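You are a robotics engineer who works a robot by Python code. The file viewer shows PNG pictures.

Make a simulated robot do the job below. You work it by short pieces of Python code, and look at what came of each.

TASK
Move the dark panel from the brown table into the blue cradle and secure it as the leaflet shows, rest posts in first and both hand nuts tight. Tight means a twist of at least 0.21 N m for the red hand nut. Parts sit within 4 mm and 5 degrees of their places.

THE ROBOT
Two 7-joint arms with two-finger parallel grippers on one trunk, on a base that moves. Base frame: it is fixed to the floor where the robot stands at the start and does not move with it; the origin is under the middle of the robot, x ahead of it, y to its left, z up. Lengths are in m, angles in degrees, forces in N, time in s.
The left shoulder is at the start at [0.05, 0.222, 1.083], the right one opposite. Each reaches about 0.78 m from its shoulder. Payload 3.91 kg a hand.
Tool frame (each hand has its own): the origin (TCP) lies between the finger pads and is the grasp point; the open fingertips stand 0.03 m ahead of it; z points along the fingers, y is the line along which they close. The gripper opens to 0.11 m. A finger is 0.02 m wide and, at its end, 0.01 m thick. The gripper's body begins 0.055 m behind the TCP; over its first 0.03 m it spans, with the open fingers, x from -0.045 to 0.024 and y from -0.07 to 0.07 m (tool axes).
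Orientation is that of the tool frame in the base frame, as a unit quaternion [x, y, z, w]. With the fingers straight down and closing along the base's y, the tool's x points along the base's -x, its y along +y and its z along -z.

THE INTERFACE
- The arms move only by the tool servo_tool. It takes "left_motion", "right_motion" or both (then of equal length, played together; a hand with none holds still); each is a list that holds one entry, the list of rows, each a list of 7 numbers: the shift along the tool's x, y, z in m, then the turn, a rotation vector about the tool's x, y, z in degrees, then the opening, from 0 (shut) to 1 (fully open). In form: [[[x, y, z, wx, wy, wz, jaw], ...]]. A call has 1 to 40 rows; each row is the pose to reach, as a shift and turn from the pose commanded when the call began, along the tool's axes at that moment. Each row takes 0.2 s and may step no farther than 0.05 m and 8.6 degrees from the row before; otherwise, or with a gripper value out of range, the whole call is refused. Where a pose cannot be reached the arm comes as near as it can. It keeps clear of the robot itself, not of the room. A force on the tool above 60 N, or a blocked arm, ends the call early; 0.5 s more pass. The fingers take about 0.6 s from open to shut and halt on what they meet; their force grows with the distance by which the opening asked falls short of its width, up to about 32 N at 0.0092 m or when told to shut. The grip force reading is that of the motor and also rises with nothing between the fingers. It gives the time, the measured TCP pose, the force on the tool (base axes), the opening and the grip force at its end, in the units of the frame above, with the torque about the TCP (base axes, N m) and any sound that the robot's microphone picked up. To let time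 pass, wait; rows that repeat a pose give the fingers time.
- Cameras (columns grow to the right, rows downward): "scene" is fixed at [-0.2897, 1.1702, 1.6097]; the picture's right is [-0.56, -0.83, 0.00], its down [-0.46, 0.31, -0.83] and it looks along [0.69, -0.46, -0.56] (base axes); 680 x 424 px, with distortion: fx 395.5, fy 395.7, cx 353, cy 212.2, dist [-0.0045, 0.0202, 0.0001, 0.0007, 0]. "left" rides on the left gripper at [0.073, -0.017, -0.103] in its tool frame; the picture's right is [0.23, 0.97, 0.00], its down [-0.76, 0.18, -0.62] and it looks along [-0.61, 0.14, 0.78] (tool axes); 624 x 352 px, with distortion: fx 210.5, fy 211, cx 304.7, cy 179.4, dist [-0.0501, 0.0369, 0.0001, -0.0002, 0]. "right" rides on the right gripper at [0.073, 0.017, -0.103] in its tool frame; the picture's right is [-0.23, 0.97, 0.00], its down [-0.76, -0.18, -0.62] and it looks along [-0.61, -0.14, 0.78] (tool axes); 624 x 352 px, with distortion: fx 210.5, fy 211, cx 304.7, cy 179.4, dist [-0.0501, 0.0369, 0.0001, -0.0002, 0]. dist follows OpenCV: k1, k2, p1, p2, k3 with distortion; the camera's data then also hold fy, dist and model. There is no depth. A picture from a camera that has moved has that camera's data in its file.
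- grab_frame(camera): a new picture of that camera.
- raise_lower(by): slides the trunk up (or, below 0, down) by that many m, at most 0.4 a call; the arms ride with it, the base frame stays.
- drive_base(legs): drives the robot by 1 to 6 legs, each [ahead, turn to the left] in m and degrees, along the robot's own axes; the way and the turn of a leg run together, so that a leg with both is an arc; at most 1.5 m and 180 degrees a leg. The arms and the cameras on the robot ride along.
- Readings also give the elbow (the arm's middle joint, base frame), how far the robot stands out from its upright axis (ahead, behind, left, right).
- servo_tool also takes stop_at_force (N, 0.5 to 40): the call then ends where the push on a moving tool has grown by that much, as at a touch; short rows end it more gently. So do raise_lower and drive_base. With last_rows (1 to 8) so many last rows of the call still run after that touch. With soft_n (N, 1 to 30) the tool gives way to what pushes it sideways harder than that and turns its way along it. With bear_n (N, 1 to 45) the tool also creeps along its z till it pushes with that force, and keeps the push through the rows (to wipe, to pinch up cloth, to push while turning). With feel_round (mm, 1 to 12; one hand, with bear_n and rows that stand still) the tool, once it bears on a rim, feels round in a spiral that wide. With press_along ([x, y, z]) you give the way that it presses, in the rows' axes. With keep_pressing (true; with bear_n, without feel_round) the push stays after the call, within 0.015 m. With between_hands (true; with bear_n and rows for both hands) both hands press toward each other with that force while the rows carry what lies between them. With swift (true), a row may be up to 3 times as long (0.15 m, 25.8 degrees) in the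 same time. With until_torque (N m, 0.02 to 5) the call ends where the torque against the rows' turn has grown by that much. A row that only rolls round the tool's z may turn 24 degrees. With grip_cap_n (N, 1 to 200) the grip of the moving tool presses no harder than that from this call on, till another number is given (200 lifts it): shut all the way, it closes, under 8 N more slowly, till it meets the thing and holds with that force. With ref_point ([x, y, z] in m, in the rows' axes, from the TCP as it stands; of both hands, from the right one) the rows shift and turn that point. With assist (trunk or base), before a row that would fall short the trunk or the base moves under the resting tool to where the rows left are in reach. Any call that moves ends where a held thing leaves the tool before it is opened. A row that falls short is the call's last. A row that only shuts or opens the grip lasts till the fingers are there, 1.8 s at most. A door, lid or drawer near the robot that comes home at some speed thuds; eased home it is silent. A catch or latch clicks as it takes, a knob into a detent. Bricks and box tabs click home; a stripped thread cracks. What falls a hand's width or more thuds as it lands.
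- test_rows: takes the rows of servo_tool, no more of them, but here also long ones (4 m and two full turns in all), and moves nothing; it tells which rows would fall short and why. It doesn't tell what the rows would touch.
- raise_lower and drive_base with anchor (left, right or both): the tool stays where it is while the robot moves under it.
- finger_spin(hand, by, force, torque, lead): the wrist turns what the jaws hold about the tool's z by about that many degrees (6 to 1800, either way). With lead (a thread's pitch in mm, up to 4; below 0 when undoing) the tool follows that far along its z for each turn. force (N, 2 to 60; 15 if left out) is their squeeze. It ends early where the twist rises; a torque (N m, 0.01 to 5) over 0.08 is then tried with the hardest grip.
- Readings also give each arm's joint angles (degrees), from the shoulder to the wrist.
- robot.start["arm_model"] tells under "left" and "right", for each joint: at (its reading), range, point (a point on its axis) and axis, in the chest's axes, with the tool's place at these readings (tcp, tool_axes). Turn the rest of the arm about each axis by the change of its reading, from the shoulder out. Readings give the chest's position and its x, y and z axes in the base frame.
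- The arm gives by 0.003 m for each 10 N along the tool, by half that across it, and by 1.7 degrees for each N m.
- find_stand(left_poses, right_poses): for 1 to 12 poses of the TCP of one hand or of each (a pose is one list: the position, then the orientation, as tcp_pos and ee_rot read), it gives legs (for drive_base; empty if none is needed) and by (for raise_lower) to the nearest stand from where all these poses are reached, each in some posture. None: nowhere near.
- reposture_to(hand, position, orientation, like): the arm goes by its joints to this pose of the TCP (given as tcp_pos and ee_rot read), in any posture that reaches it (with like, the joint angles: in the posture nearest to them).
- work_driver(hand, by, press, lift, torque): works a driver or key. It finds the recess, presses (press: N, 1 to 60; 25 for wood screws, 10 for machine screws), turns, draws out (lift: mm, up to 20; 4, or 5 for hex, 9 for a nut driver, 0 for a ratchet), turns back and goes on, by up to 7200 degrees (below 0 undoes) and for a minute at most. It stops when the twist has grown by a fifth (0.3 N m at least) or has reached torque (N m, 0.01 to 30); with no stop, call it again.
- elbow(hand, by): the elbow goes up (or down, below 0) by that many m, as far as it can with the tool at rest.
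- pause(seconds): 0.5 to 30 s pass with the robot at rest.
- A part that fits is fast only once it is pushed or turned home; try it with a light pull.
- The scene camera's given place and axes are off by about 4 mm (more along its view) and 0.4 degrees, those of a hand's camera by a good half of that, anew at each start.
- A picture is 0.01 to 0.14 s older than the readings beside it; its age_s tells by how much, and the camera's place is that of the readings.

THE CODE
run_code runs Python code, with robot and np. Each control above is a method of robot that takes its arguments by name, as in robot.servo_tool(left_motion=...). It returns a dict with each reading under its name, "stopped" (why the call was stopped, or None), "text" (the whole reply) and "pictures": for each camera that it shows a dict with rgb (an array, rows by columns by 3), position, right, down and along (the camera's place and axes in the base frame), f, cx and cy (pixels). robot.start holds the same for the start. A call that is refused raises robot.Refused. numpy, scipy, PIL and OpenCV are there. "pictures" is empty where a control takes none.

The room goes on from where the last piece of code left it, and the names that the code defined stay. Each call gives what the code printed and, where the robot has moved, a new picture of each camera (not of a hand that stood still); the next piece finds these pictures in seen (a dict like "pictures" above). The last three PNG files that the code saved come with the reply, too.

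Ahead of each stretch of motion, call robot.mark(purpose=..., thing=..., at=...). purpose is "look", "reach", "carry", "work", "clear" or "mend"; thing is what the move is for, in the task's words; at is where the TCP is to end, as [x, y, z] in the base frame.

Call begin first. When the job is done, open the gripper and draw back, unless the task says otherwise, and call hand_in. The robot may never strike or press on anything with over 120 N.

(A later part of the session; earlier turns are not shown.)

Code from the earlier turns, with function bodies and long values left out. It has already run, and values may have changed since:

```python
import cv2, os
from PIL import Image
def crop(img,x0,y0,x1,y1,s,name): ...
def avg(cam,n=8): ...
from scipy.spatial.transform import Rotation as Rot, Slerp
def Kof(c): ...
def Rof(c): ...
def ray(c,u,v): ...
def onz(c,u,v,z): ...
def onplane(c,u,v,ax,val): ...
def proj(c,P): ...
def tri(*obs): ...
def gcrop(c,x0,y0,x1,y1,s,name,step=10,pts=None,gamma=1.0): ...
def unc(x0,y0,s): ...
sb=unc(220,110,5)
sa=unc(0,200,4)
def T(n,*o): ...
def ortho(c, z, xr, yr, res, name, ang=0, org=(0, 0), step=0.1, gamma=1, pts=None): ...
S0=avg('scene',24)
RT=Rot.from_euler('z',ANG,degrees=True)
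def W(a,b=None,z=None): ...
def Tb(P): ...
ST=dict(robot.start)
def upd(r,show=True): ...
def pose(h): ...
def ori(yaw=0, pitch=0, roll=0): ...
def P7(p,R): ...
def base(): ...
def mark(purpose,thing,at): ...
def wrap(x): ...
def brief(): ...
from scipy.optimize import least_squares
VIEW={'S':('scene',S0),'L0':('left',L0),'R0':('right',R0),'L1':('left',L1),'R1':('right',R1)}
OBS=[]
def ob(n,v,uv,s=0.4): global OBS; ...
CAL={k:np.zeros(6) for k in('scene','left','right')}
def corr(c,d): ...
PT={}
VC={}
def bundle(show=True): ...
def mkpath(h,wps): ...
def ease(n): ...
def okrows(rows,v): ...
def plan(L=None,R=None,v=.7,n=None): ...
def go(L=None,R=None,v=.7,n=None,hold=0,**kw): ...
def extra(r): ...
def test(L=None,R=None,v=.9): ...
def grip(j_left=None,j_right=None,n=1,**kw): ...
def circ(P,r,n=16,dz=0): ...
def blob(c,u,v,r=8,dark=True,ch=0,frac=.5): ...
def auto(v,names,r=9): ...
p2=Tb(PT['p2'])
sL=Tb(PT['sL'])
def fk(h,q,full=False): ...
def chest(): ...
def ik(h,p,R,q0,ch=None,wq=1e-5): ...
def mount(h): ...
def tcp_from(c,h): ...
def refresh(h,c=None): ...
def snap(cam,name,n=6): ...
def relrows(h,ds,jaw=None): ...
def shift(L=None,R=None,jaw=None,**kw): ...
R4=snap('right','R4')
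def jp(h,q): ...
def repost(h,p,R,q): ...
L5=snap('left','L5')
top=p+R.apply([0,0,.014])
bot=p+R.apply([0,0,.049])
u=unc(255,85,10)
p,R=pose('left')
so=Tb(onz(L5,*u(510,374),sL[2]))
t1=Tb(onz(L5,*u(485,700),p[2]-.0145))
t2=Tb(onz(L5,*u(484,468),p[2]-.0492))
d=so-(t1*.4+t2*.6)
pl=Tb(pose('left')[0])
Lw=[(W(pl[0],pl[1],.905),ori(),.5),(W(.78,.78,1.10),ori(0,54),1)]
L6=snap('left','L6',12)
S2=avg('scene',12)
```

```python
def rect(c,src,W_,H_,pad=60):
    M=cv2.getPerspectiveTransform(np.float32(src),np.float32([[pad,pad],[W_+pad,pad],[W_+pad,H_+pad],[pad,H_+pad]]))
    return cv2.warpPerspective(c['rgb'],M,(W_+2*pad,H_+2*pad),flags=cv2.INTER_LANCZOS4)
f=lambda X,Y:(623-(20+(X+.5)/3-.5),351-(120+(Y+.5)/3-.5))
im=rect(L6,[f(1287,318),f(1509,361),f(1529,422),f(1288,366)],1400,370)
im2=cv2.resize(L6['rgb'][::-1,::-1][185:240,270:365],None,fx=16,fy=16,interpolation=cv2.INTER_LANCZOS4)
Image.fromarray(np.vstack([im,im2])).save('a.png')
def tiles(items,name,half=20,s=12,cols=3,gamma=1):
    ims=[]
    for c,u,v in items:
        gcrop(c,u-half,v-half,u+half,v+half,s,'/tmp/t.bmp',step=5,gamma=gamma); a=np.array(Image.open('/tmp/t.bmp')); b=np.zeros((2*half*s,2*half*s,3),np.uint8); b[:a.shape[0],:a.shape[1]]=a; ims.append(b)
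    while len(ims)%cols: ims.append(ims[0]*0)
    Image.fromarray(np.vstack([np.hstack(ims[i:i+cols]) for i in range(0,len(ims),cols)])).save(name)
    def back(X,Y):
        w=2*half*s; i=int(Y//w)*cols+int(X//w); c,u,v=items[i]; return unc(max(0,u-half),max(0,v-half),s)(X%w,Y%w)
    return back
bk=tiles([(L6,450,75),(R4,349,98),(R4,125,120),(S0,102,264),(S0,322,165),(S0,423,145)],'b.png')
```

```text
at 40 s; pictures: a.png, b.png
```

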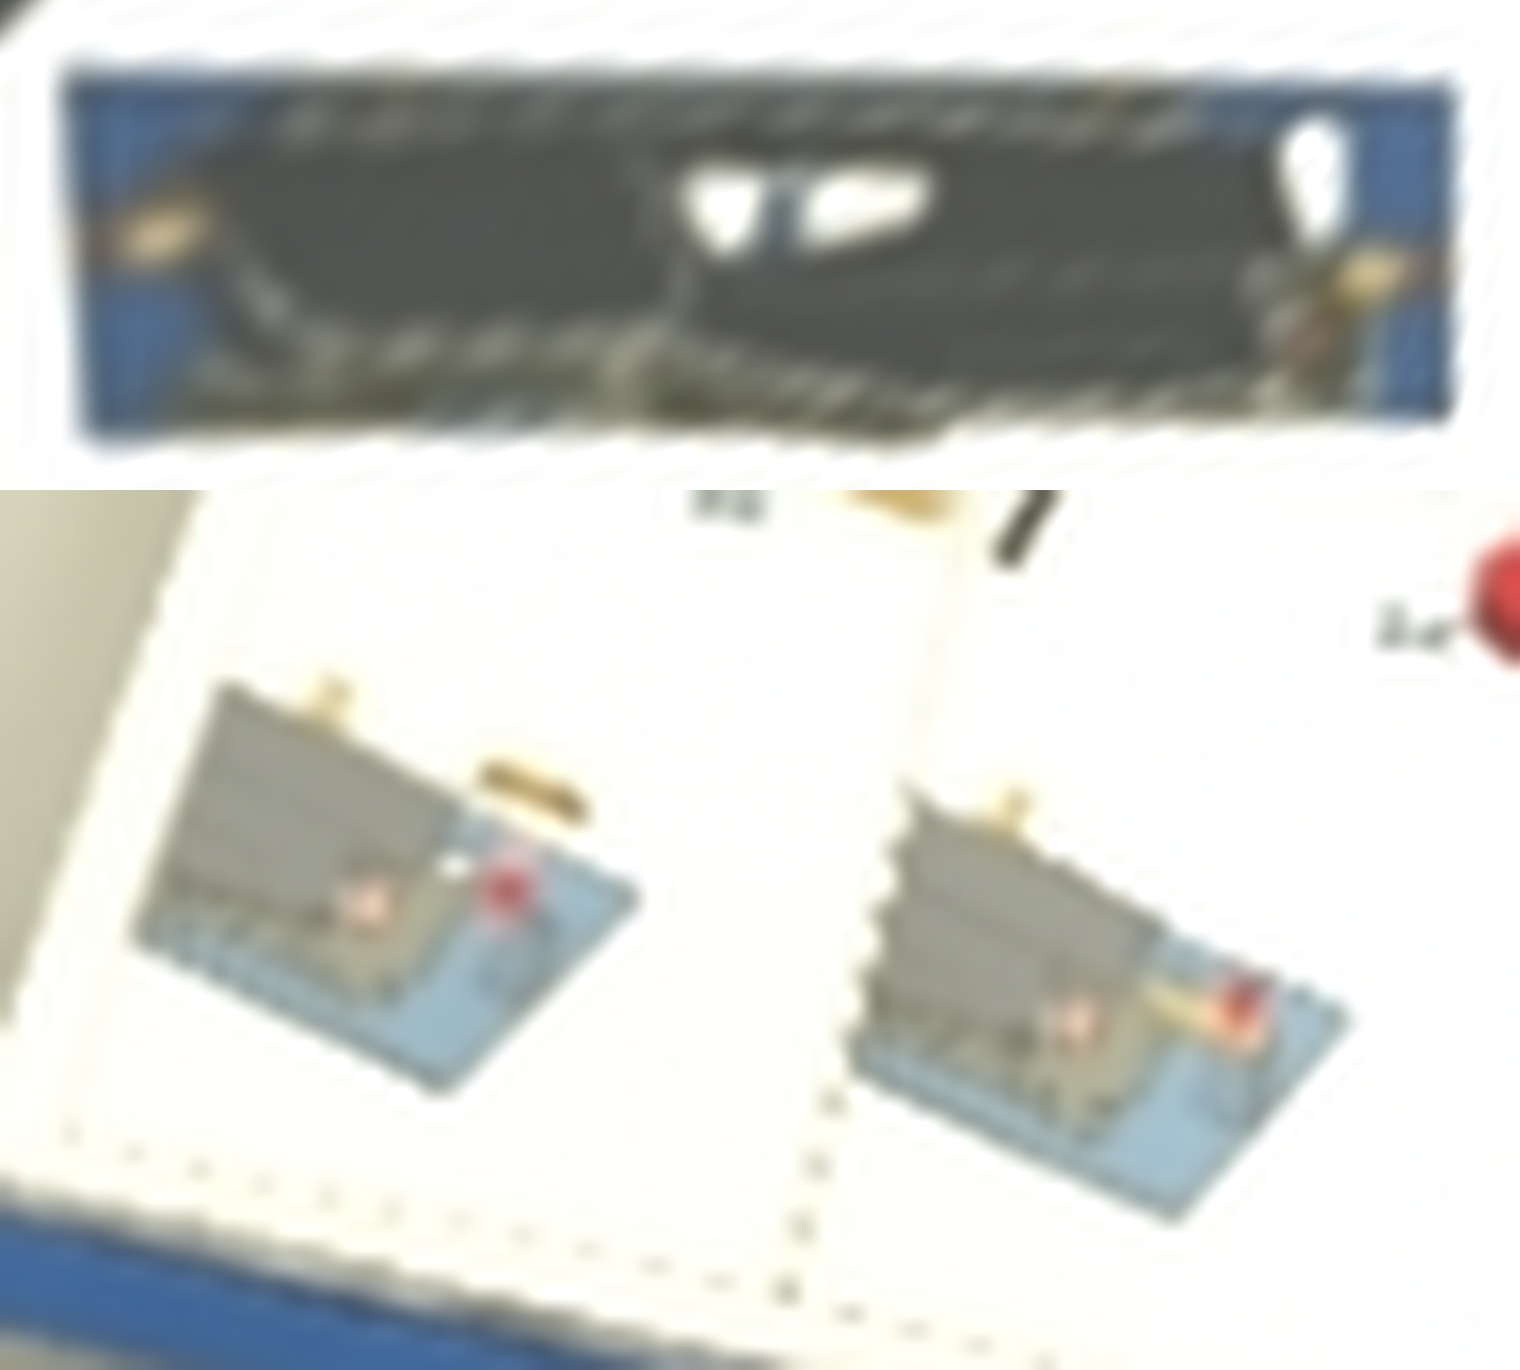

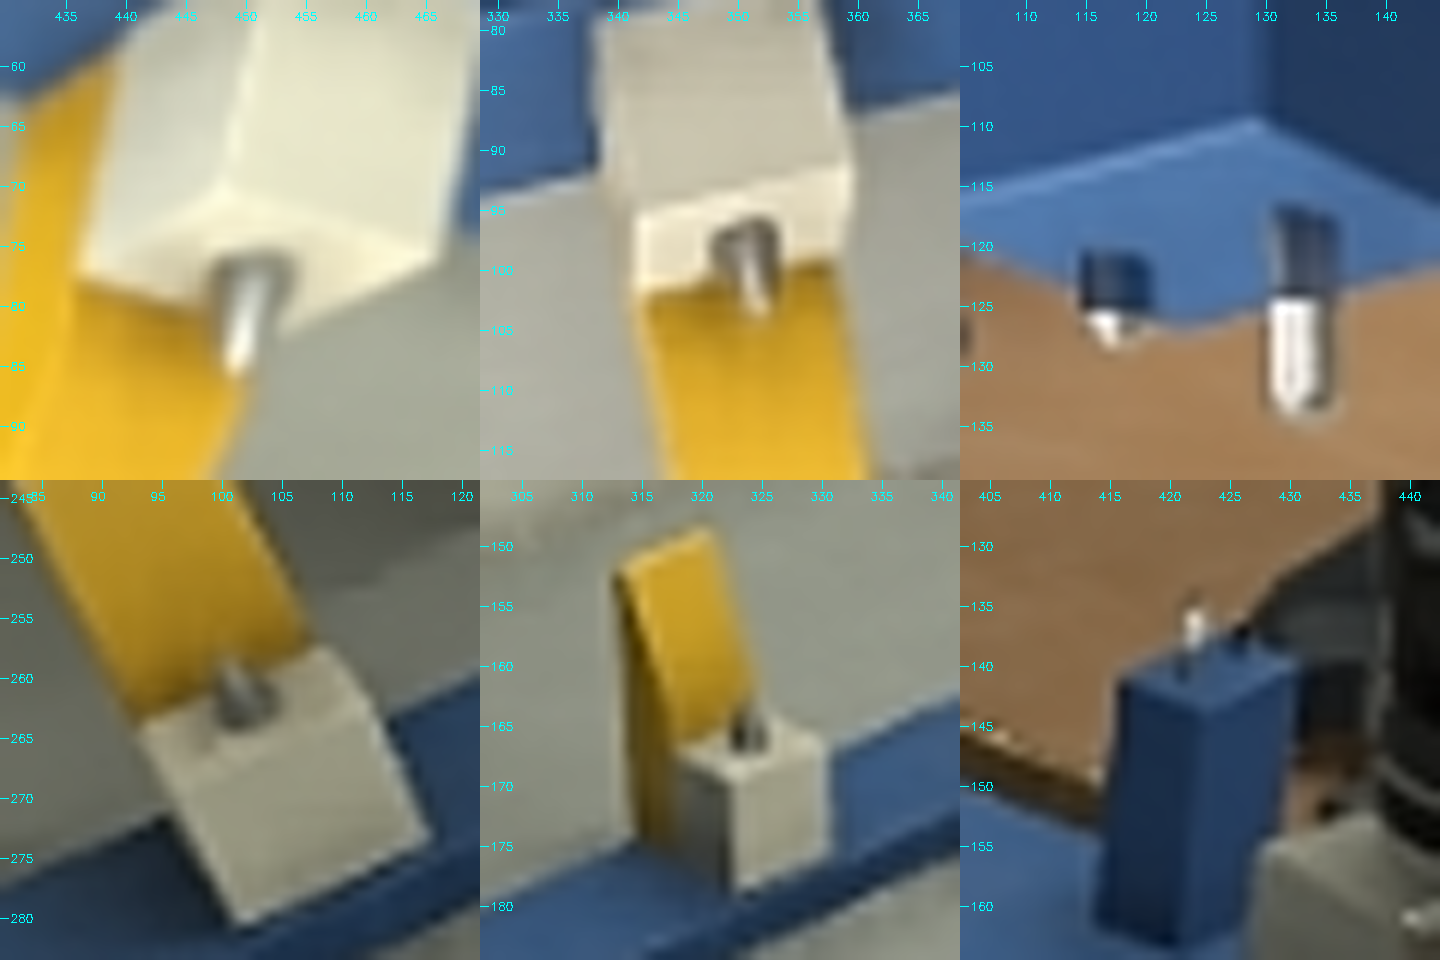

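```python
import inspect
ob('pinLtip','L6',bk(236,374));ob('pinLtip','S',bk(230,663))
ob('pinLbase','L6',bk(252,268),.7);ob('pinLbase','S',bk(247,708),.7)
ob('bL1','L6',bk(440,260));ob('bL1','S',bk(172,775),.7)
ob('bL2','L6',bk(80,275));ob('bL2','S',bk(325,645))
ob('bL3','L6',bk(228,190),.7);ob('bL3','S',bk(360,690),.7)
ob('pinRtip','R4',bk(757,317));ob('pinRtip','S',bk(747,703),.6)
ob('pinRbase','R4',bk(745,233),.7);ob('pinRbase','S',bk(749,745),.7)
ob('bR1','R4',bk(853,168));ob('bR1','S',bk(732,778))
ob('bR2','R4',bk(634,214));ob('bR2','S',bk(828,738))
ob('studRtop','R4',bk(1300,408));ob('studRtop','S',bk(1190,606),.7)
ob('studRbase','R4',bk(1304,217));ob('studRbase','S',bk(1184,675),.6)
ob('dowRbase','R4',bk(1115,262));ob('dowRbase','S',bk(1243,652),.6)
ob('twR','R4',bk(1256,118));ob('twR','S',bk(1203,709))
ob('rampL1','L6',f(497,360));ob('rampL1','S',sa(333,178))
ob('rampL2','L6',f(533,369));ob('rampL2','S',sa(393,154))
ob('restM','L6',f(1030,615));ob('restM','S',sa(909,27))
ob('cornL','L6',f(122,471));ob('cornL','S',sa(55,494))
ob('cornR','R4',(236.5,101.5),.7);ob('cornR','S',sb(772,238))
def bundle(show=True):
    names=sorted({o[0] for o in OBS if sum(q[0]==o[0] for q in OBS)>1}); cams=list(CAL)
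    obs=[o for o in OBS if o[0] in names]; vs=[v for v in VIEW if any(o[1]==v for o in obs)]
    P0=[tri(*[(VIEW[o[1]][1],*o[2]) for o in obs if o[0]==n])[0] for n in names]
    x0=np.concatenate([np.zeros(18+6*len(vs)),np.ravel(P0)])
    def cams_(x): return {v:corr(VIEW[v][1],x[6*cams.index(VIEW[v][0]):][:6]+x[18+6*i:][:6]) for i,v in enumerate(vs)}
    byv={v:[o for o in obs if o[1]==v] for v in vs}
    pre={v:([names.index(o[0]) for o in byv[v]],np.array([o[2] for o in byv[v]]),np.array([[o[3]] for o in byv[v]])) for v in vs}
    def f(x):
        C=cams_(x);P=x[18+6*len(vs):].reshape(-1,3);r=[]
        for v in vs: r.append(((proj(C[v],P[pre[v][0]])-pre[v][1])/pre[v][2]).ravel())
        r.append(x[:6]/np.r_[.003,.003,.005,[.005]*3]); r.append(x[6:18]/np.tile(np.r_[[.0015]*3,[.003]*3],2))
        r.append(x[18:18+6*len(vs)]/np.tile(np.r_[[.0008]*3,[.0015]*3],len(vs)))
        return np.concatenate(r)
    s=least_squares(f,x0,x_scale=1e-3,max_nfev=6); x=s.x
    for i,k in enumerate(cams): CAL[k]=x[6*i:6*i+6]
    for v in VIEW: VC[v]=corr(VIEW[v][1],CAL[VIEW[v][0]])
    VC.update(cams_(x)); P=x[18+6*len(vs):].reshape(-1,3)
    cov=np.linalg.inv(s.jac.T@s.jac); sd=np.sqrt(np.diag(cov))[18+6*len(vs):].reshape(-1,3)
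    for n,p_,e in zip(names,P,sd):
        PT[n]=p_
        if show is True or (show and n.startswith(show)): print(n,Tb(p_),'sd',(e*1e3).round(1),{o[1]:round(float(np.linalg.norm(proj(VC[o[1]],p_)[0]-o[2])),1) for o in obs if o[0]==n})
    for k in CAL: print(k,(CAL[k][:3]*1e3).round(1),np.degrees(CAL[k][3:]).round(2))
bundle()
u=unc(480,60,10); u0=unc(0,170,5)
for n,a,b in[('clip',u(805,597),u0(203,545)),('clip2',u(900,545),u0(45,585)),('clip3',u(628,462),u0(322,695)),('corner',u(785,400),u0(68,750))]:
    P,e=tri((VC['S'],*a),(VC['R0'],*b)); print(n,Tb(P),e)
print(Tb(onz(VC['S'],*u(1195,315),.81)),Tb(onz(VC['R0'],*u0(1290,232),.81)))
```

```text
bL1 [1.0483 1.1183 0.8435] sd [3.1 3.1 2.9] {'L6': 0.2, 'S': 1.1}
bL2 [1.0809 1.0758 0.842 ] sd [3.3 2.7 2.8] {'L6': 0.0, 'S': 0.0}
bL3 [1.0493 1.0766 0.8425] sd [3.6 3.  3.2] {'L6': 0.8, 'S': 1.4}
bR1 [1.0418 0.2687 0.8441] sd [3.2 1.9 2.2] {'R4': 0.1, 'S': 0.2}
bR2 [1.0402 0.2258 0.8442] sd [3.4 1.8 2.3] {'R4': 0.1, 'S': 0.2}
cL1 [0.6008 1.1014 0.8218] sd [1.8 1.9 2.6] {'S': 0.1, 'L1': 0.1}
cL2 [0.601  1.0716 0.8215] sd [1.8 1.8 2.6] {'S': 0.1, 'L1': 0.1}
cR1 [0.5944 0.2013 0.8227] sd [1.3 1.3 1.3] {'S': 0.2, 'L0': 0.1, 'R0': 0.0, 'R1': 0.1, 'R2': 0.0}
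cR2 [0.5947 0.2313 0.8225] sd [1.3 1.3 1.3] {'S': 0.2, 'L0': 0.1, 'R0': 0.0, 'R1': 0.1, 'R2': 0.0}
cornL [1.0441 1.327  0.7966] sd [2.8 3.4 3. ] {'L6': 0.0, 'S': 0.1}
cornR [ 1.0268 -0.0285  0.8021] sd [6.8 3.6 4.3] {'R4': 0.1, 'S': 0.1}
dowRbase [ 0.8316 -0.1404  0.9168] sd [23.5 20.3 14.1] {'R4': 0.0, 'S': 0.1}
nL [0.6038 0.8273 0.7995] sd [1.2 1.3 1.3] {'S': 0.1, 'L0': 0.1, 'L1': 0.0, 'L2': 0.1, 'L3': 0.2, 'L5': 0.0}
nR [0.5991 0.5875 0.7997] sd [1.2 1.2 1.2] {'S': 0.3, 'R1': 0.1, 'L1': 0.1, 'R2': 0.1, 'L2': 0.1, 'L3': 0.1, 'L4': 0.3}
p1 [0.5984 0.3907 0.8145] sd [1.3 1.2 1.6] {'S': 0.1, 'L0': 0.1, 'R1': 0.1, 'R2': 0.1}
p2 [0.5949 0.4482 0.814 ] sd [1.2 1.1 1.3] {'S': 0.2, 'L0': 0.3, 'R1': 0.2, 'R2': 0.3, 'L3': 0.2, 'L4': 0.2}
pinLbase [1.0657 1.0975 0.8426] sd [3.7 3.1 3.3] {'L6': 0.3, 'S': 0.5}
pinLtip [1.0632 1.0967 0.8615] sd [3.1 2.7 2.7] {'L6': 0.3, 'S': 0.5}
pinRbase [1.0563 0.2482 0.8444] sd [4.7 2.3 3.2] {'R4': 0.1, 'S': 0.1}
pinRtip [1.058  0.2473 0.8616] sd [4.  2.  2.6] {'R4': 0.1, 'S': 0.3}
rampL1 [1.1076 1.1163 0.9005] sd [3.3 2.8 2.6] {'L6': 0.2, 'S': 0.3}
rampL2 [1.0996 1.0783 0.9048] sd [3.4 2.6 2.6] {'L6': 0.1, 'S': 0.1}
restM [1.072  0.6896 0.8457] sd [9.8 1.8 6.1] {'L6': 0.0, 'S': 0.1}
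sL [0.6877 0.7551 0.8201] sd [1.3 1.3 1.4] {'S': 0.1, 'L0': 0.2, 'R1': 0.1, 'L3': 0.3, 'L5': 0.0}
sR [0.6994 0.2407 0.8124] sd [1.4 1.3 1.5] {'S': 0.1, 'R0': 0.1, 'R1': 0.1, 'R3': 0.1}
studRbase [ 0.8493 -0.1319  0.904 ] sd [17.8 14.2 10.8] {'R4': 0.1, 'S': 0.4}
studRtop [ 0.8584 -0.1434  0.926 ] sd [21.7 17.2 11.5] {'R4': 0.0, 'S': 0.0}
twR [ 0.8301 -0.1173  0.9027] sd [13.3 11.1  8.6] {'R4': 0.0, 'S': 0.1}
scene [-0.3 -1.7  5.3] [-0.21  0.3   0.11]
left [1.  0.2 3.4] [ 0.09 -0.    0.18]
right [-1.5 -0.9 -1.1] [-0.04  0.16 -0.1 ]
clip [ 0.5976 -1.0508  0.8223] [0.0007 0.0007]
clip2 [ 0.5888 -1.1616  0.8228] [0.0012 0.0012]
clip3 [ 0.6869 -0.9945  0.8888] [0.0011 0.0011]
corner [ 0.662  -1.1432  0.892 ] [0.003 0.003]
[ 0.6273 -1.7693  0.81  ] [ 0.6396 -0.2942  0.81  ]
at 40 s; pictures: none, as the robot has not moved
```

```python
mark('reach','dark panel',W(.75,-1.04,1.2))
r=upd(robot.raise_lower(by=.14),False); extra(r)
a0,b0,h0=base()
r=upd(robot.drive_base(legs=[[0,float(-91.5-h0)]]),False); extra(r); brief()
L7=snap('left','L7'); R7=snap('right','R7')
```

```text
left T [ 0.5033 -0.0968  1.2416] yaw,pitch,roll [-90.4  53.7  -0.1] F [ 0.6  0.1 -0.9] M [-0.02 -0.02  0.  ] w 0.1077 g 0.1 q [109.0, 62.1, -89.4, 102.3, 65.6, -65.2, 46.3]
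right T [-0.1187 -0.01    1.2195] yaw,pitch,roll [-90.7  42.    0.2] F [ 0.1 -0.1  0.3] M [-0.02 -0.03 -0.06] w 0.1079 g 0.0 q [105.8, 70.3, -81.3, 112.4, -104.2, 78.3, -137.2]
base [  0.2077   0.4786 -91.092 ] odo [0.1146, 0.5105, -80.0] chest z 1.2247 clock 46.8 stopped None out [0.602, 0.293, 0.538, 0.56]
at 47 s; pictures: scene, right, left
```

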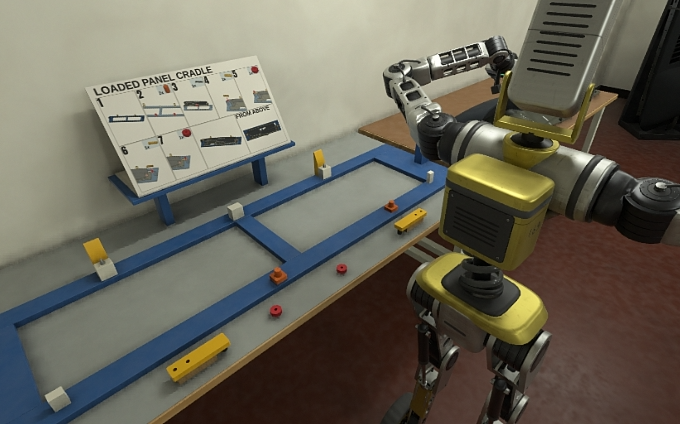

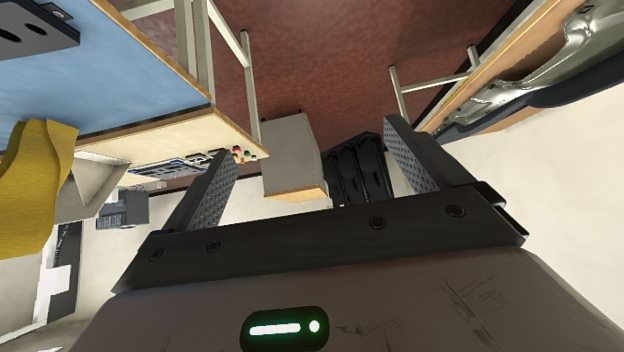

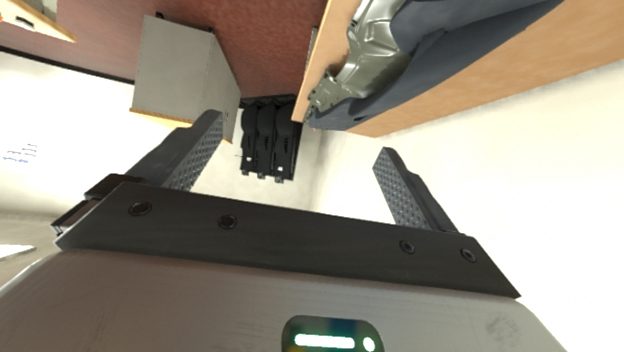

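```python
def level(c,yaw,pitch,f=500,W_=1500,H_=1000,name=None,gamma=1):
    # virtual upright camera in the table frame
    Rv=(RT*Rot.from_euler('z',yaw,degrees=True)*Rot.from_euler('y',pitch,degrees=True)).as_matrix()
    al,ri,dn=Rv[:,0],-Rv[:,1],-Rv[:,2]
    X,Y=np.meshgrid((np.arange(W_)-W_/2)/f,(np.arange(H_)-H_/2)/f)
    D=al+X.ravel()[:,None]*ri+Y.ravel()[:,None]*dn
    uv=np.clip(proj(c,np.array(c['position'])+D),-1e4,1e4).astype(np.float32)
    im=cv2.remap(c['rgb'],uv[:,0].reshape(X.shape),uv[:,1].reshape(X.shape),cv2.INTER_CUBIC)
    if gamma!=1: im=(255*(im/255.)**gamma).astype(np.uint8)
    if name: Image.fromarray(im).save(name)
    v=dict(position=np.array(c['position']),right=ri,down=dn,along=al,f=f,fy=f,cx=W_/2,cy=H_/2,dist=np.zeros(5),rgb=im)
    v['back']=lambda X,Y: proj(c,np.array(c['position'])+al+(X-W_/2)/f*ri+(Y-H_/2)/f*dn)[0]
    return v
V=level(R7,-105,15,f=500,W_=1600,H_=1000,name='a.png')
V2=level(L7,-65,20,f=1100,W_=1400,H_=900,name='b.png')
```

```text
at 47 s; pictures: a.png, b.png
```

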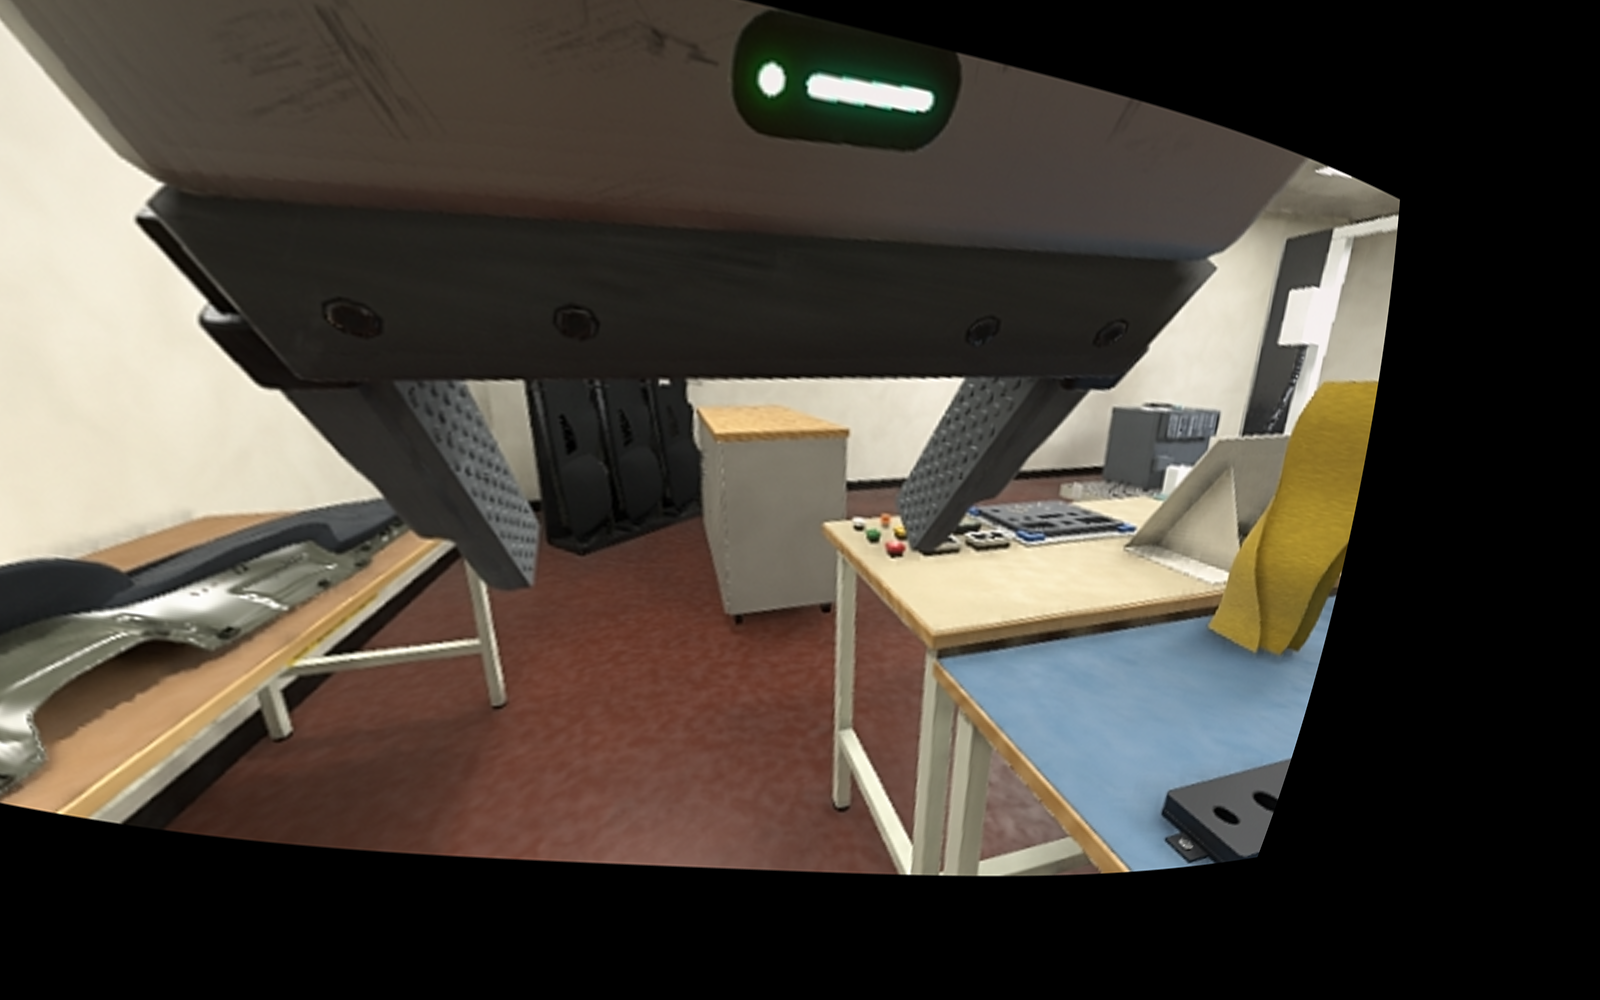

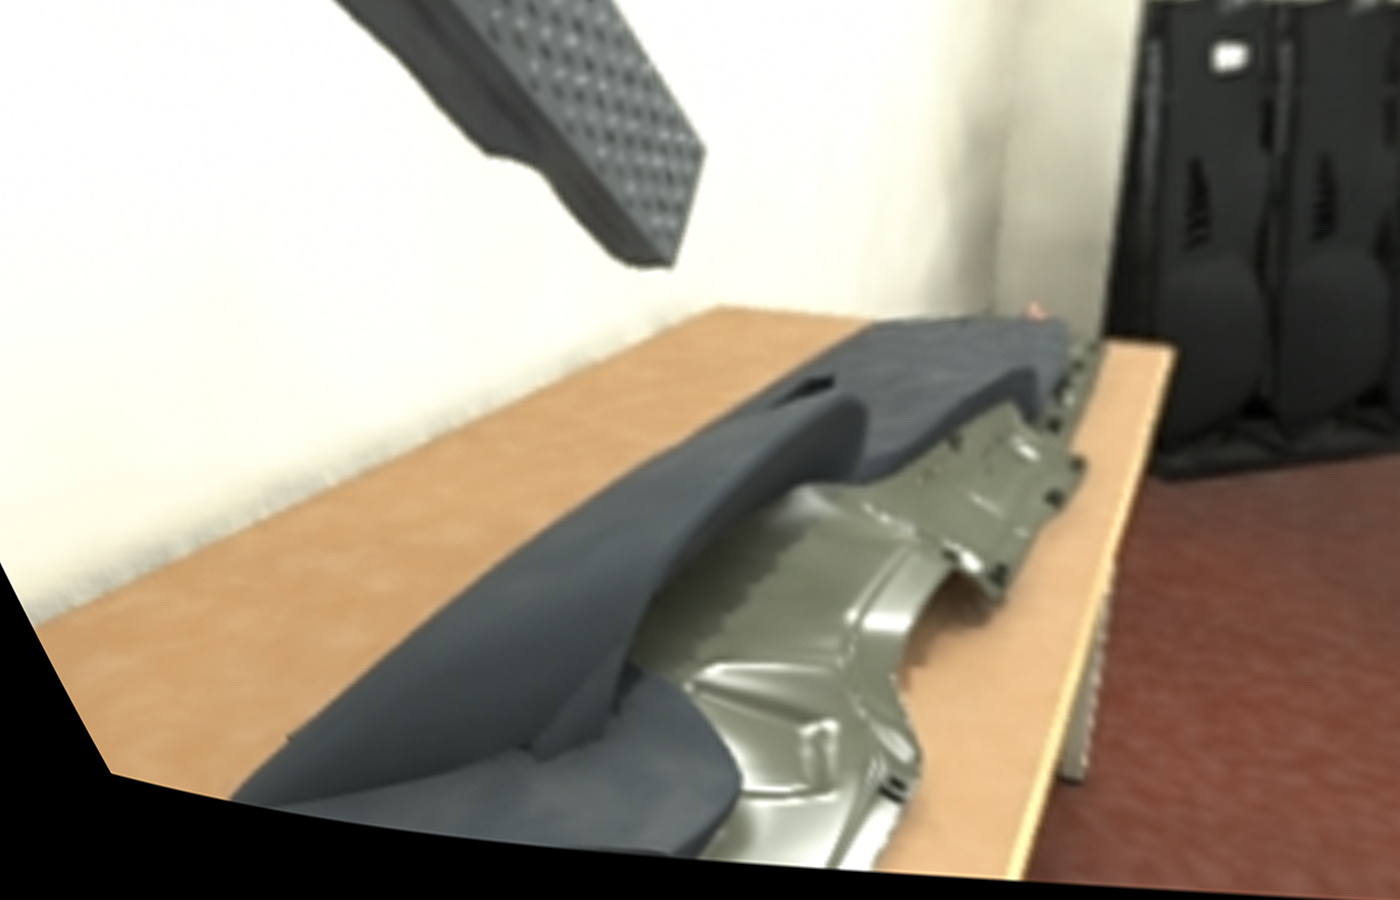

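```python
print('leg',Tb(onz(V,840,808,0)),'cabinet',Tb(onz(V,738,624,0)),Tb(onz(V,826,612,0)))
P,e=tri((V,822,522),(L7,76,41)); print('corner',Tb(P),e); zt=P[2]
for n,uv,z in[('wood near corner',(932,638),zt),('blue corner',(936,660),zt-.025),('blue near',(1122,870),zt-.025),('yellow',(1210,628),zt-.025),('yellow',(1262,654),zt-.025),('grey',(1126,548),zt),('black',(1165,830),zt-.025),('buttons',(895,555),zt)]:
    print(n,Tb(onz(V,*uv,z)))
P,e=tri((V2,1037,310),(VC['S'],*unc(480,60,10)(1020,215))); print('red tab',Tb(P),e)
P,e=tri((V2,1175,347),(VC['S'],*unc(480,60,10)(1385,342))); print('brown corner',Tb(P),e)
P,e=tri((V2,1000,575),(V,228,632),(VC['R0'],*u0(482,482))); print('clip',Tb(P),e)
P,e=tri((V2,828,383),(VC['S'],*unc(480,60,10)(435,326))); print('hole end',Tb(P),e)
```

```text
leg [-0.5186 -0.9925  0.    ] cabinet [-0.3851 -2.1445  0.    ] [-0.8493 -2.1509  0.    ]
corner [-0.4782 -1.0715  0.8526] [0.0015 0.0015]
wood near corner [-0.4659 -0.4821  0.8526]
blue corner [-0.4635 -0.4628  0.8276]
blue near [-0.455  -0.1355  0.8276]
yellow [-0.9497 -0.4291  0.8276]
yellow [-0.9462 -0.3499  0.8276]
grey [-1.0801 -0.7151  0.8526]
black [-0.5269 -0.156   0.8276]
buttons [-0.561  -0.8097  0.8526]
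red tab [ 0.7157 -1.6491  0.8804] [0.0008 0.0008]
brown corner [ 0.5222 -1.7909  0.8104] [0.0001 0.0001]
clip [ 0.6141 -0.8376  0.8281] [0.0013 0.002  0.0023]
hole end [ 0.8893 -1.2002  0.8685] [0.0034 0.0034]
at 47 s; pictures: none, as the robot has not moved
```

```python
a0,b0,h0=base()
mark('reach','dark panel',W(.75,-1.02,1.2))
r=upd(robot.drive_base(legs=[[1.495,0],[0,float(-h0)]]),False); extra(r); brief()
L8=snap('left','L8'); R8=snap('right','R8'); S3=avg('scene',12)
```

```text
left T [ 0.7441 -0.7272  1.2422] yaw,pitch,roll [-0.8 53.7 -0. ] F [-0.1 -0.2 -0.4] M [-0.01  0.   -0.03] w 0.1077 g 0.1 q [108.9, 62.1, -89.3, 102.4, 65.6, -65.2, 46.3]
right T [ 0.6514 -1.3483  1.2187] yaw,pitch,roll [-1.2 42.   0.1] F [ 0.2 -0.2  0.1] M [-0.02 -0.02 -0.02] w 0.1079 g 0.0 q [105.7, 70.3, -81.3, 112.5, -104.2, 78.4, -137.2]
base [ 0.1655 -1.0197 -1.5743] odo [0.3542, -0.9676, 9.5] chest z 1.2255 clock 58.1 stopped None out [0.601, 0.293, 0.538, 0.56]
at 58 s; pictures: scene, right, left
```

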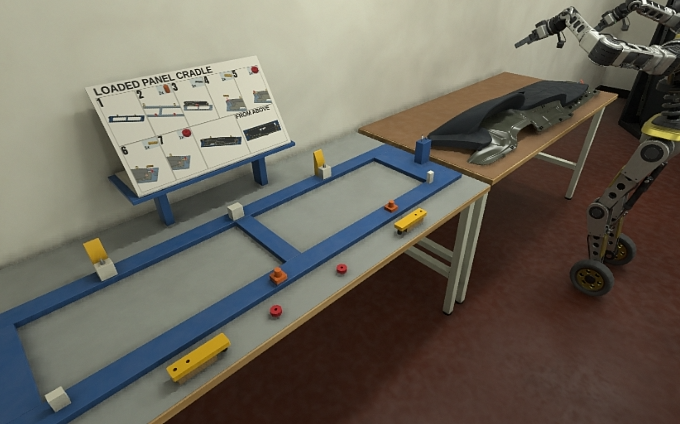

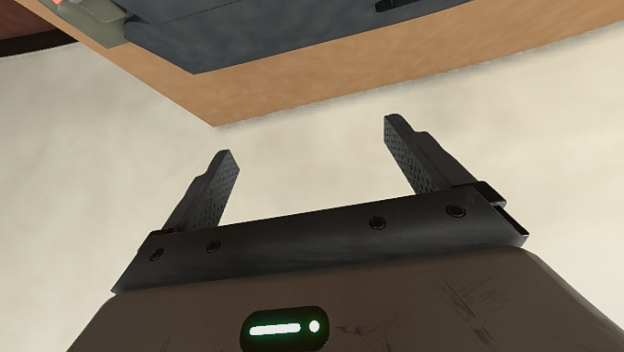

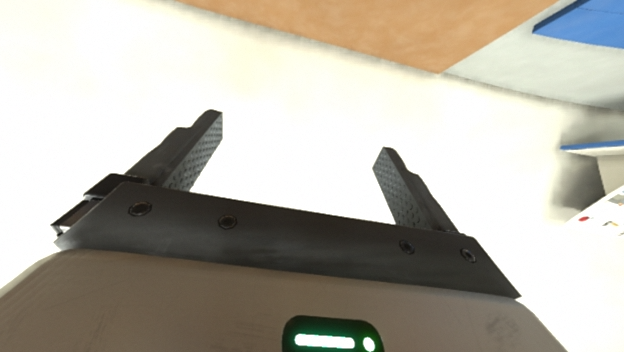

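```python
Lw=[(W(.62,-.62,1.18),ori(0,5),1)];Rw=[(W(.62,-1.42,1.18),ori(0,5),1)]
t=robot.test_rows(**plan(Lw,Rw))['text'];print(t)
if 'every row' in t:
    mark('look','dark panel',Lw[0][0])
    r=go(Lw,Rw)
    L9=snap('left','L9',10); R9=snap('right','R9',10)
    VL=level(L9,0,58,f=700,W_=1600,H_=800,name='a.png'); VR=level(R9,0,58,f=700,W_=1600,H_=800,name='b.png',gamma=.8)
gcrop(S3,415,65,625,195,8,'c.png',gamma=.6)
```

```text
every row is in reach
>> left joints allow a turn about the tool's z of: [190.0, -150.0]
>> right joints allow a turn about the tool's z of: [330.0, -10.0]
left T [ 0.6181 -0.6205  1.1815] yaw,pitch,roll [ 0.3  5.1 -0. ] F [-0.1  0.3 -0.3] M [-0.01 -0.01  0.03] w 0.1077 g 0.0 q [112.2, 69.0, -91.5, 89.5, 96.1, -104.4, 22.9]
right T [ 0.6203 -1.4191  1.1811] yaw,pitch,roll [-0.   4.9 -0. ] F [-0.5 -0.5  0. ] M [-0.   -0.01  0.  ] w 0.1079 g 0.1 q [105.5, 63.5, -83.9, 85.9, -86.1, 105.9, -158.2]
base [ 0.1661 -1.0184 -1.563 ] odo [0.3542, -0.9676, 9.5] chest z 1.2264 clock 60.4 stopped None out [0.505, 0.293, 0.55, 0.539]
at 60 s; pictures: scene, right, left, a.png, b.png, c.png
```

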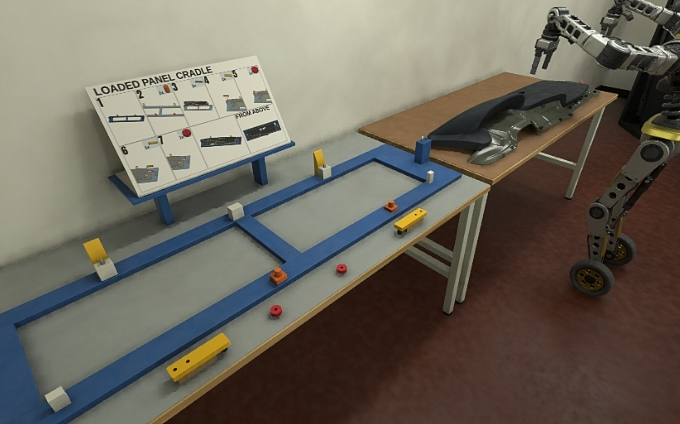

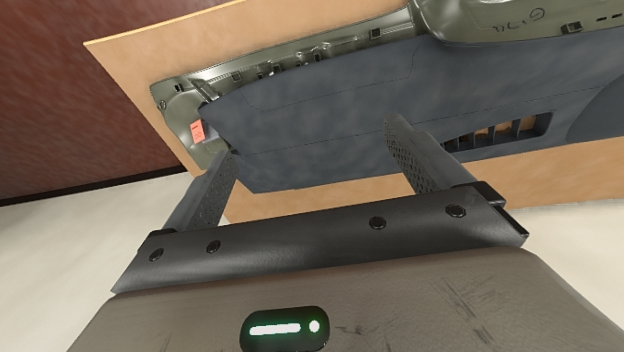

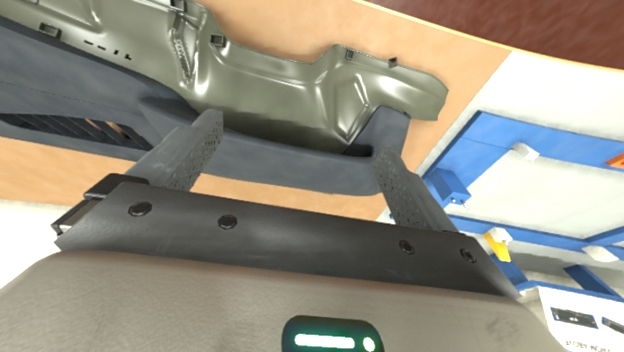

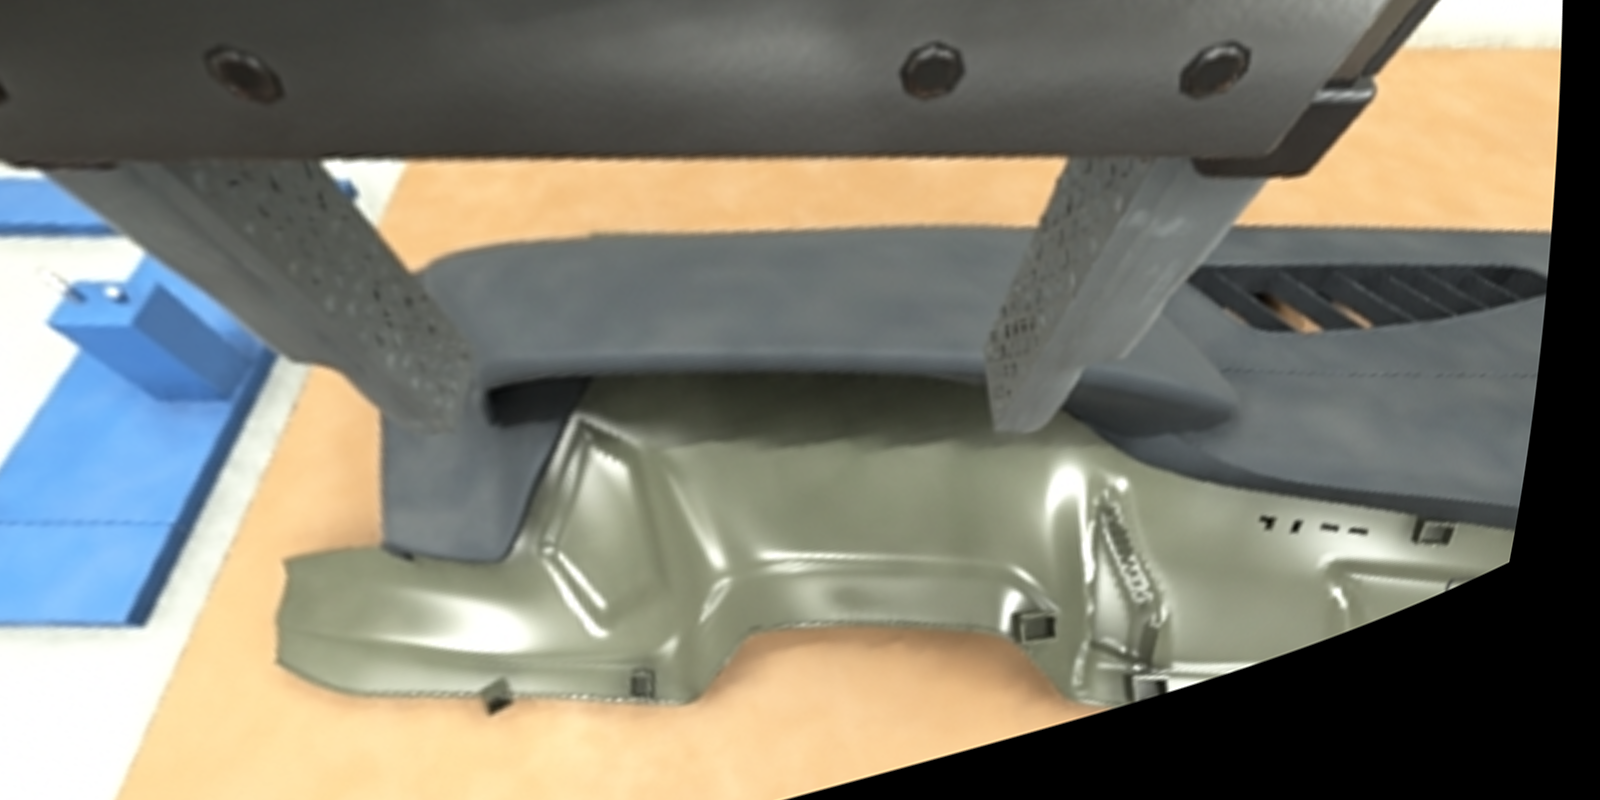

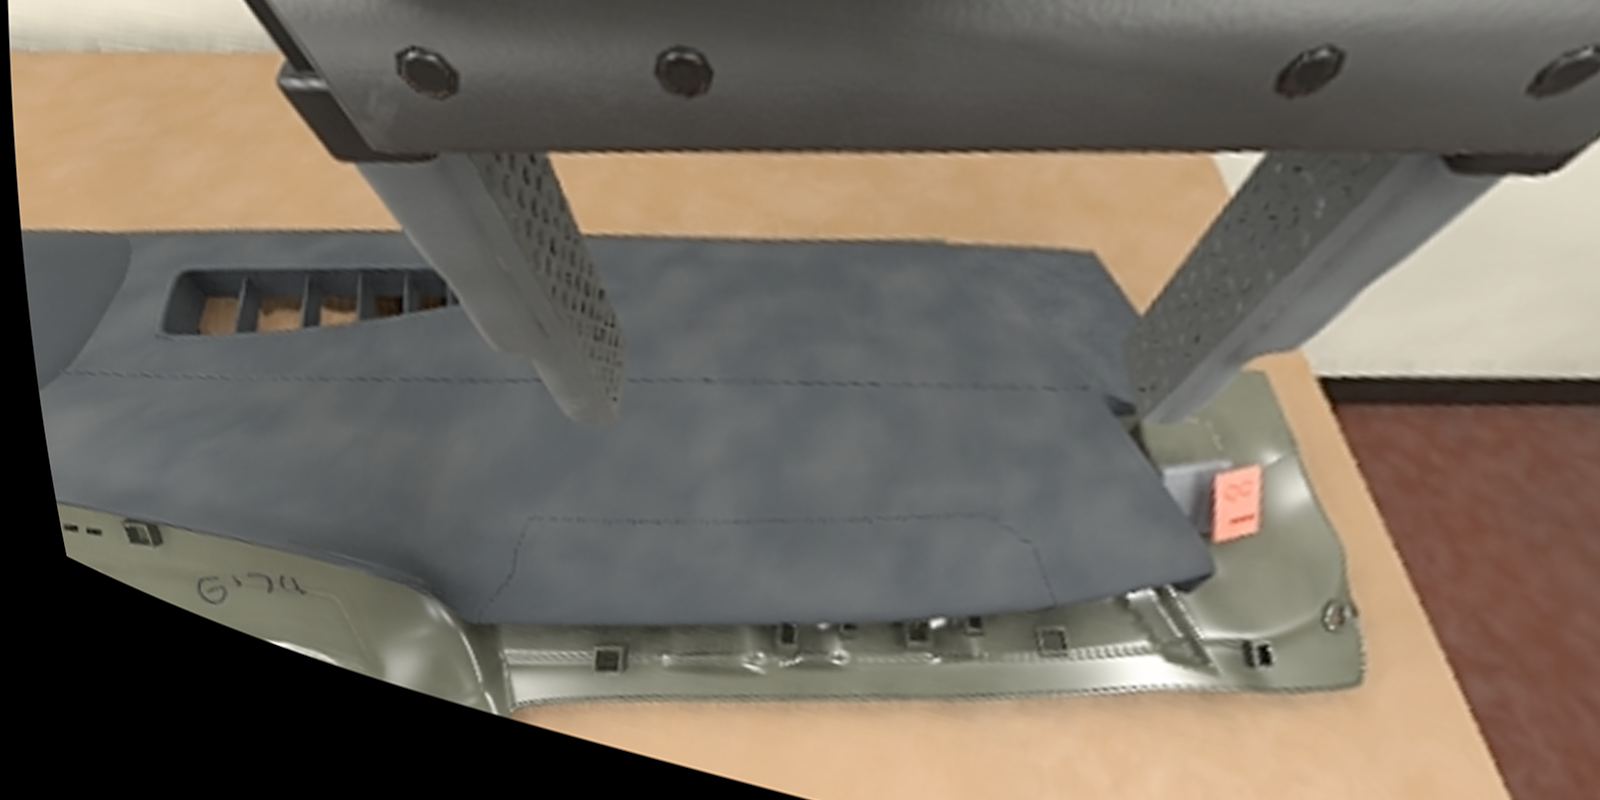

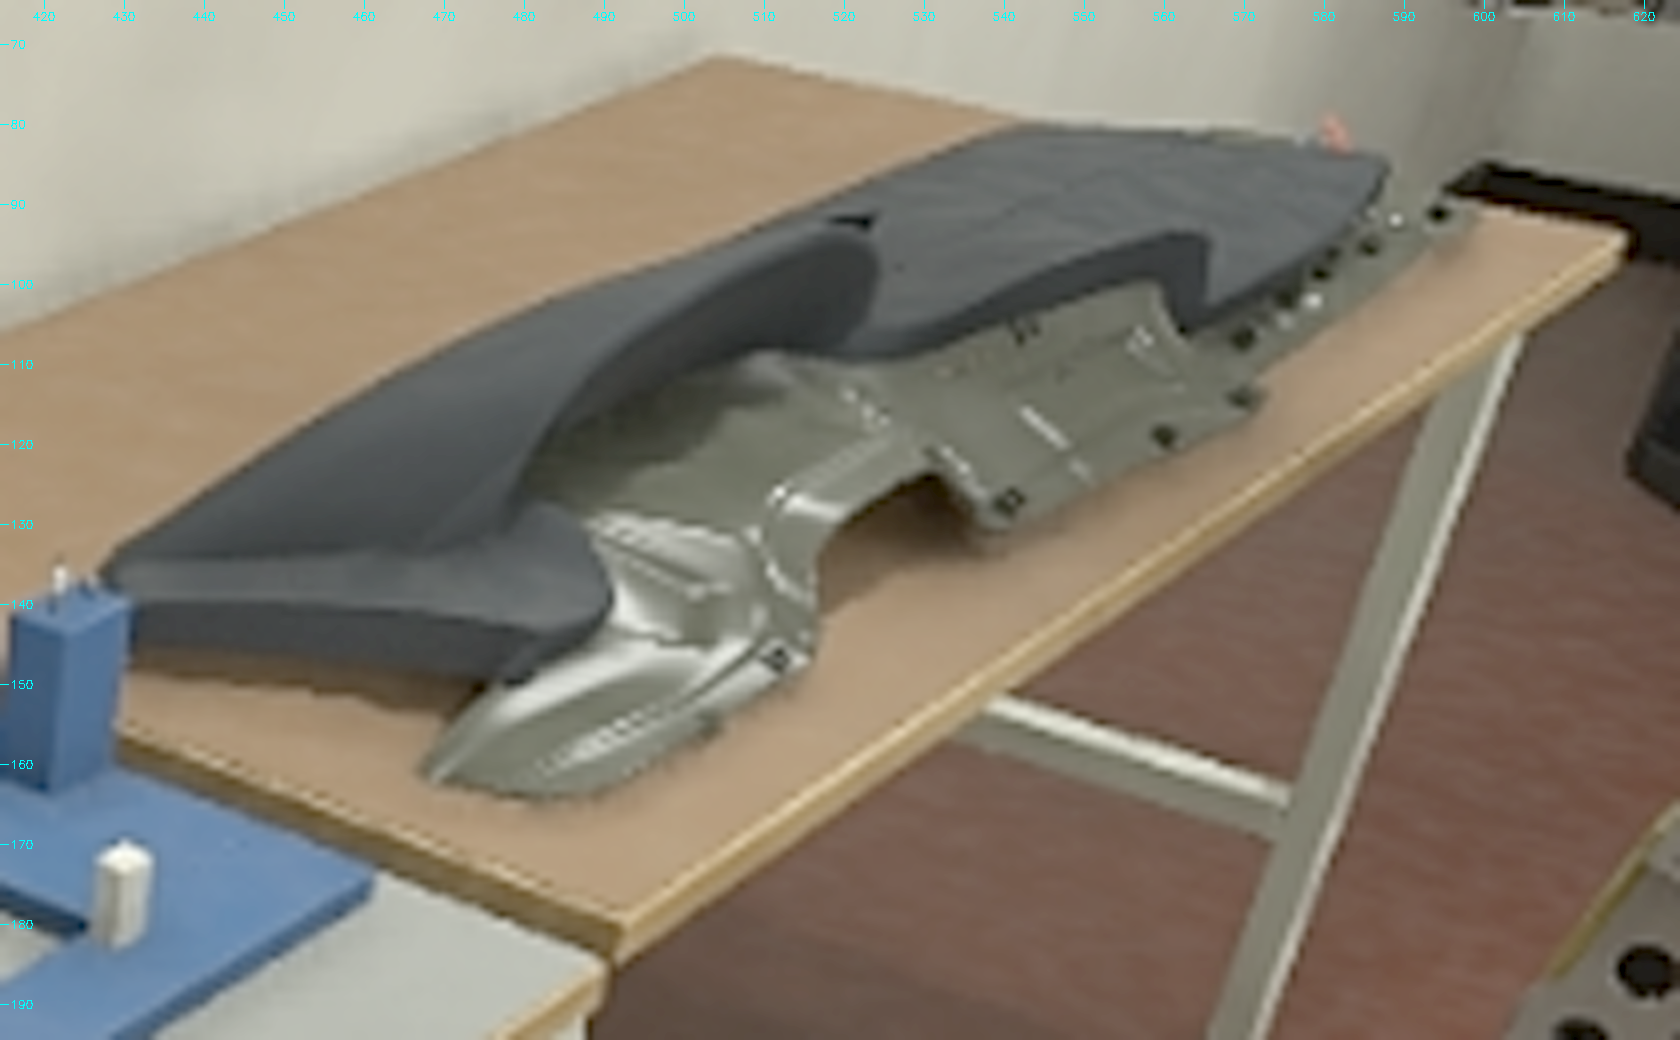

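```python
s3=unc(415,65,8); SS=VC['S']
def TT(n,*o):
    P,e=tri(*[(c,)+tuple(uv) for c,uv in o]); print(n,Tb(P),(e*1000).round(1)); return P
TT('clip top mid',(VL,(1433,531)),(VR,(143,534)),(SS,s3(1025,330)))
TT('vent near-left',(VL,(1255,328)),(VR,(162,333)))
TT('vent far-left',(VL,(1190,268)),(VR,(185,271)))
TT('seam start',(VL,(1228,370)),(VR,(62,372)))
TT('clip left',(VL,(641,684)),(SS,s3(776,659)),(V2,(893,790)))
TT('left tip',(VL,(285,560)),(SS,s3(420,770)))
TT('wing front-left',(VL,(385,548)),(SS,s3(505,682)))
TT('hood left foot',(VL,(490,420)),(SS,s3(510,520)),(V2,(612,722)))
TT('arch left',(VL,(755,628)),(SS,s3(840,525)),(V2,(918,620)))
TT('arch right',(VL,(1005,632)),(SS,s3(935,474)),(V2,(955,570)))
TT('brown corner',(L9,(514.5,49)),(SS,s3(622,922)))
TT('brown corner R',(R9,(83.5,43)),(SS,s3(1628,234)))
TT('brown far R',(R8,(214.5,127.5)),(SS,s3(718,57)))
TT('skin far right',(R8,(193,73.5)),(VR,(1093,253)))
TT('tag',(VR,(1237,500)),(V2,(1037,310)),(SS,s3(1333,132)))
gcrop(R9,135,60,275,200,8,'a.png',gamma=.8)
gcrop(R8,30,0,230,90,8,'b.png',gamma=.8)
gcrop(R9,425,90,600,170,8,'c.png',gamma=.7)
```

```text
clip top mid [ 0.6921 -1.0107  0.8817] [1.2 0.7 1.2]
vent near-left [ 0.8405 -0.9534  0.8849] [0.6 0.6]
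vent far-left [ 0.9064 -0.9319  0.8754] [0.2 0.2]
seam start [ 0.7989 -0.9156  0.8954] [0.3 0.3]
clip left [ 0.6192 -0.5374  0.8178] [0.7 1.9 2.1]
left tip [ 0.6995 -0.2831  0.8096] [0.4 0.4]
wing front-left [ 0.6989 -0.3647  0.8357] [0.1 0.1]
hood left foot [ 0.758  -0.4396  0.8917] [4.1 6.6 6.2]
arch left [ 0.6315 -0.6125  0.8859] [4.1 7.9 7.4]
arch right [ 0.635  -0.7514  0.8687] [2.4 2.1 1.3]
brown corner [ 0.543  -0.2272  0.7973] [0.1 0.1]
brown corner R [ 0.5301 -1.8234  0.8007] [1.9 1.9]
brown far R [ 1.3139 -1.8223  0.8002] [1.6 1.6]
skin far right [ 0.9796 -1.6649  0.8187] [0.2 0.2]
tag [ 0.7208 -1.6773  0.8732] [3.2 1.5 4.6]
at 60 s; pictures: a.png, b.png, c.png
```

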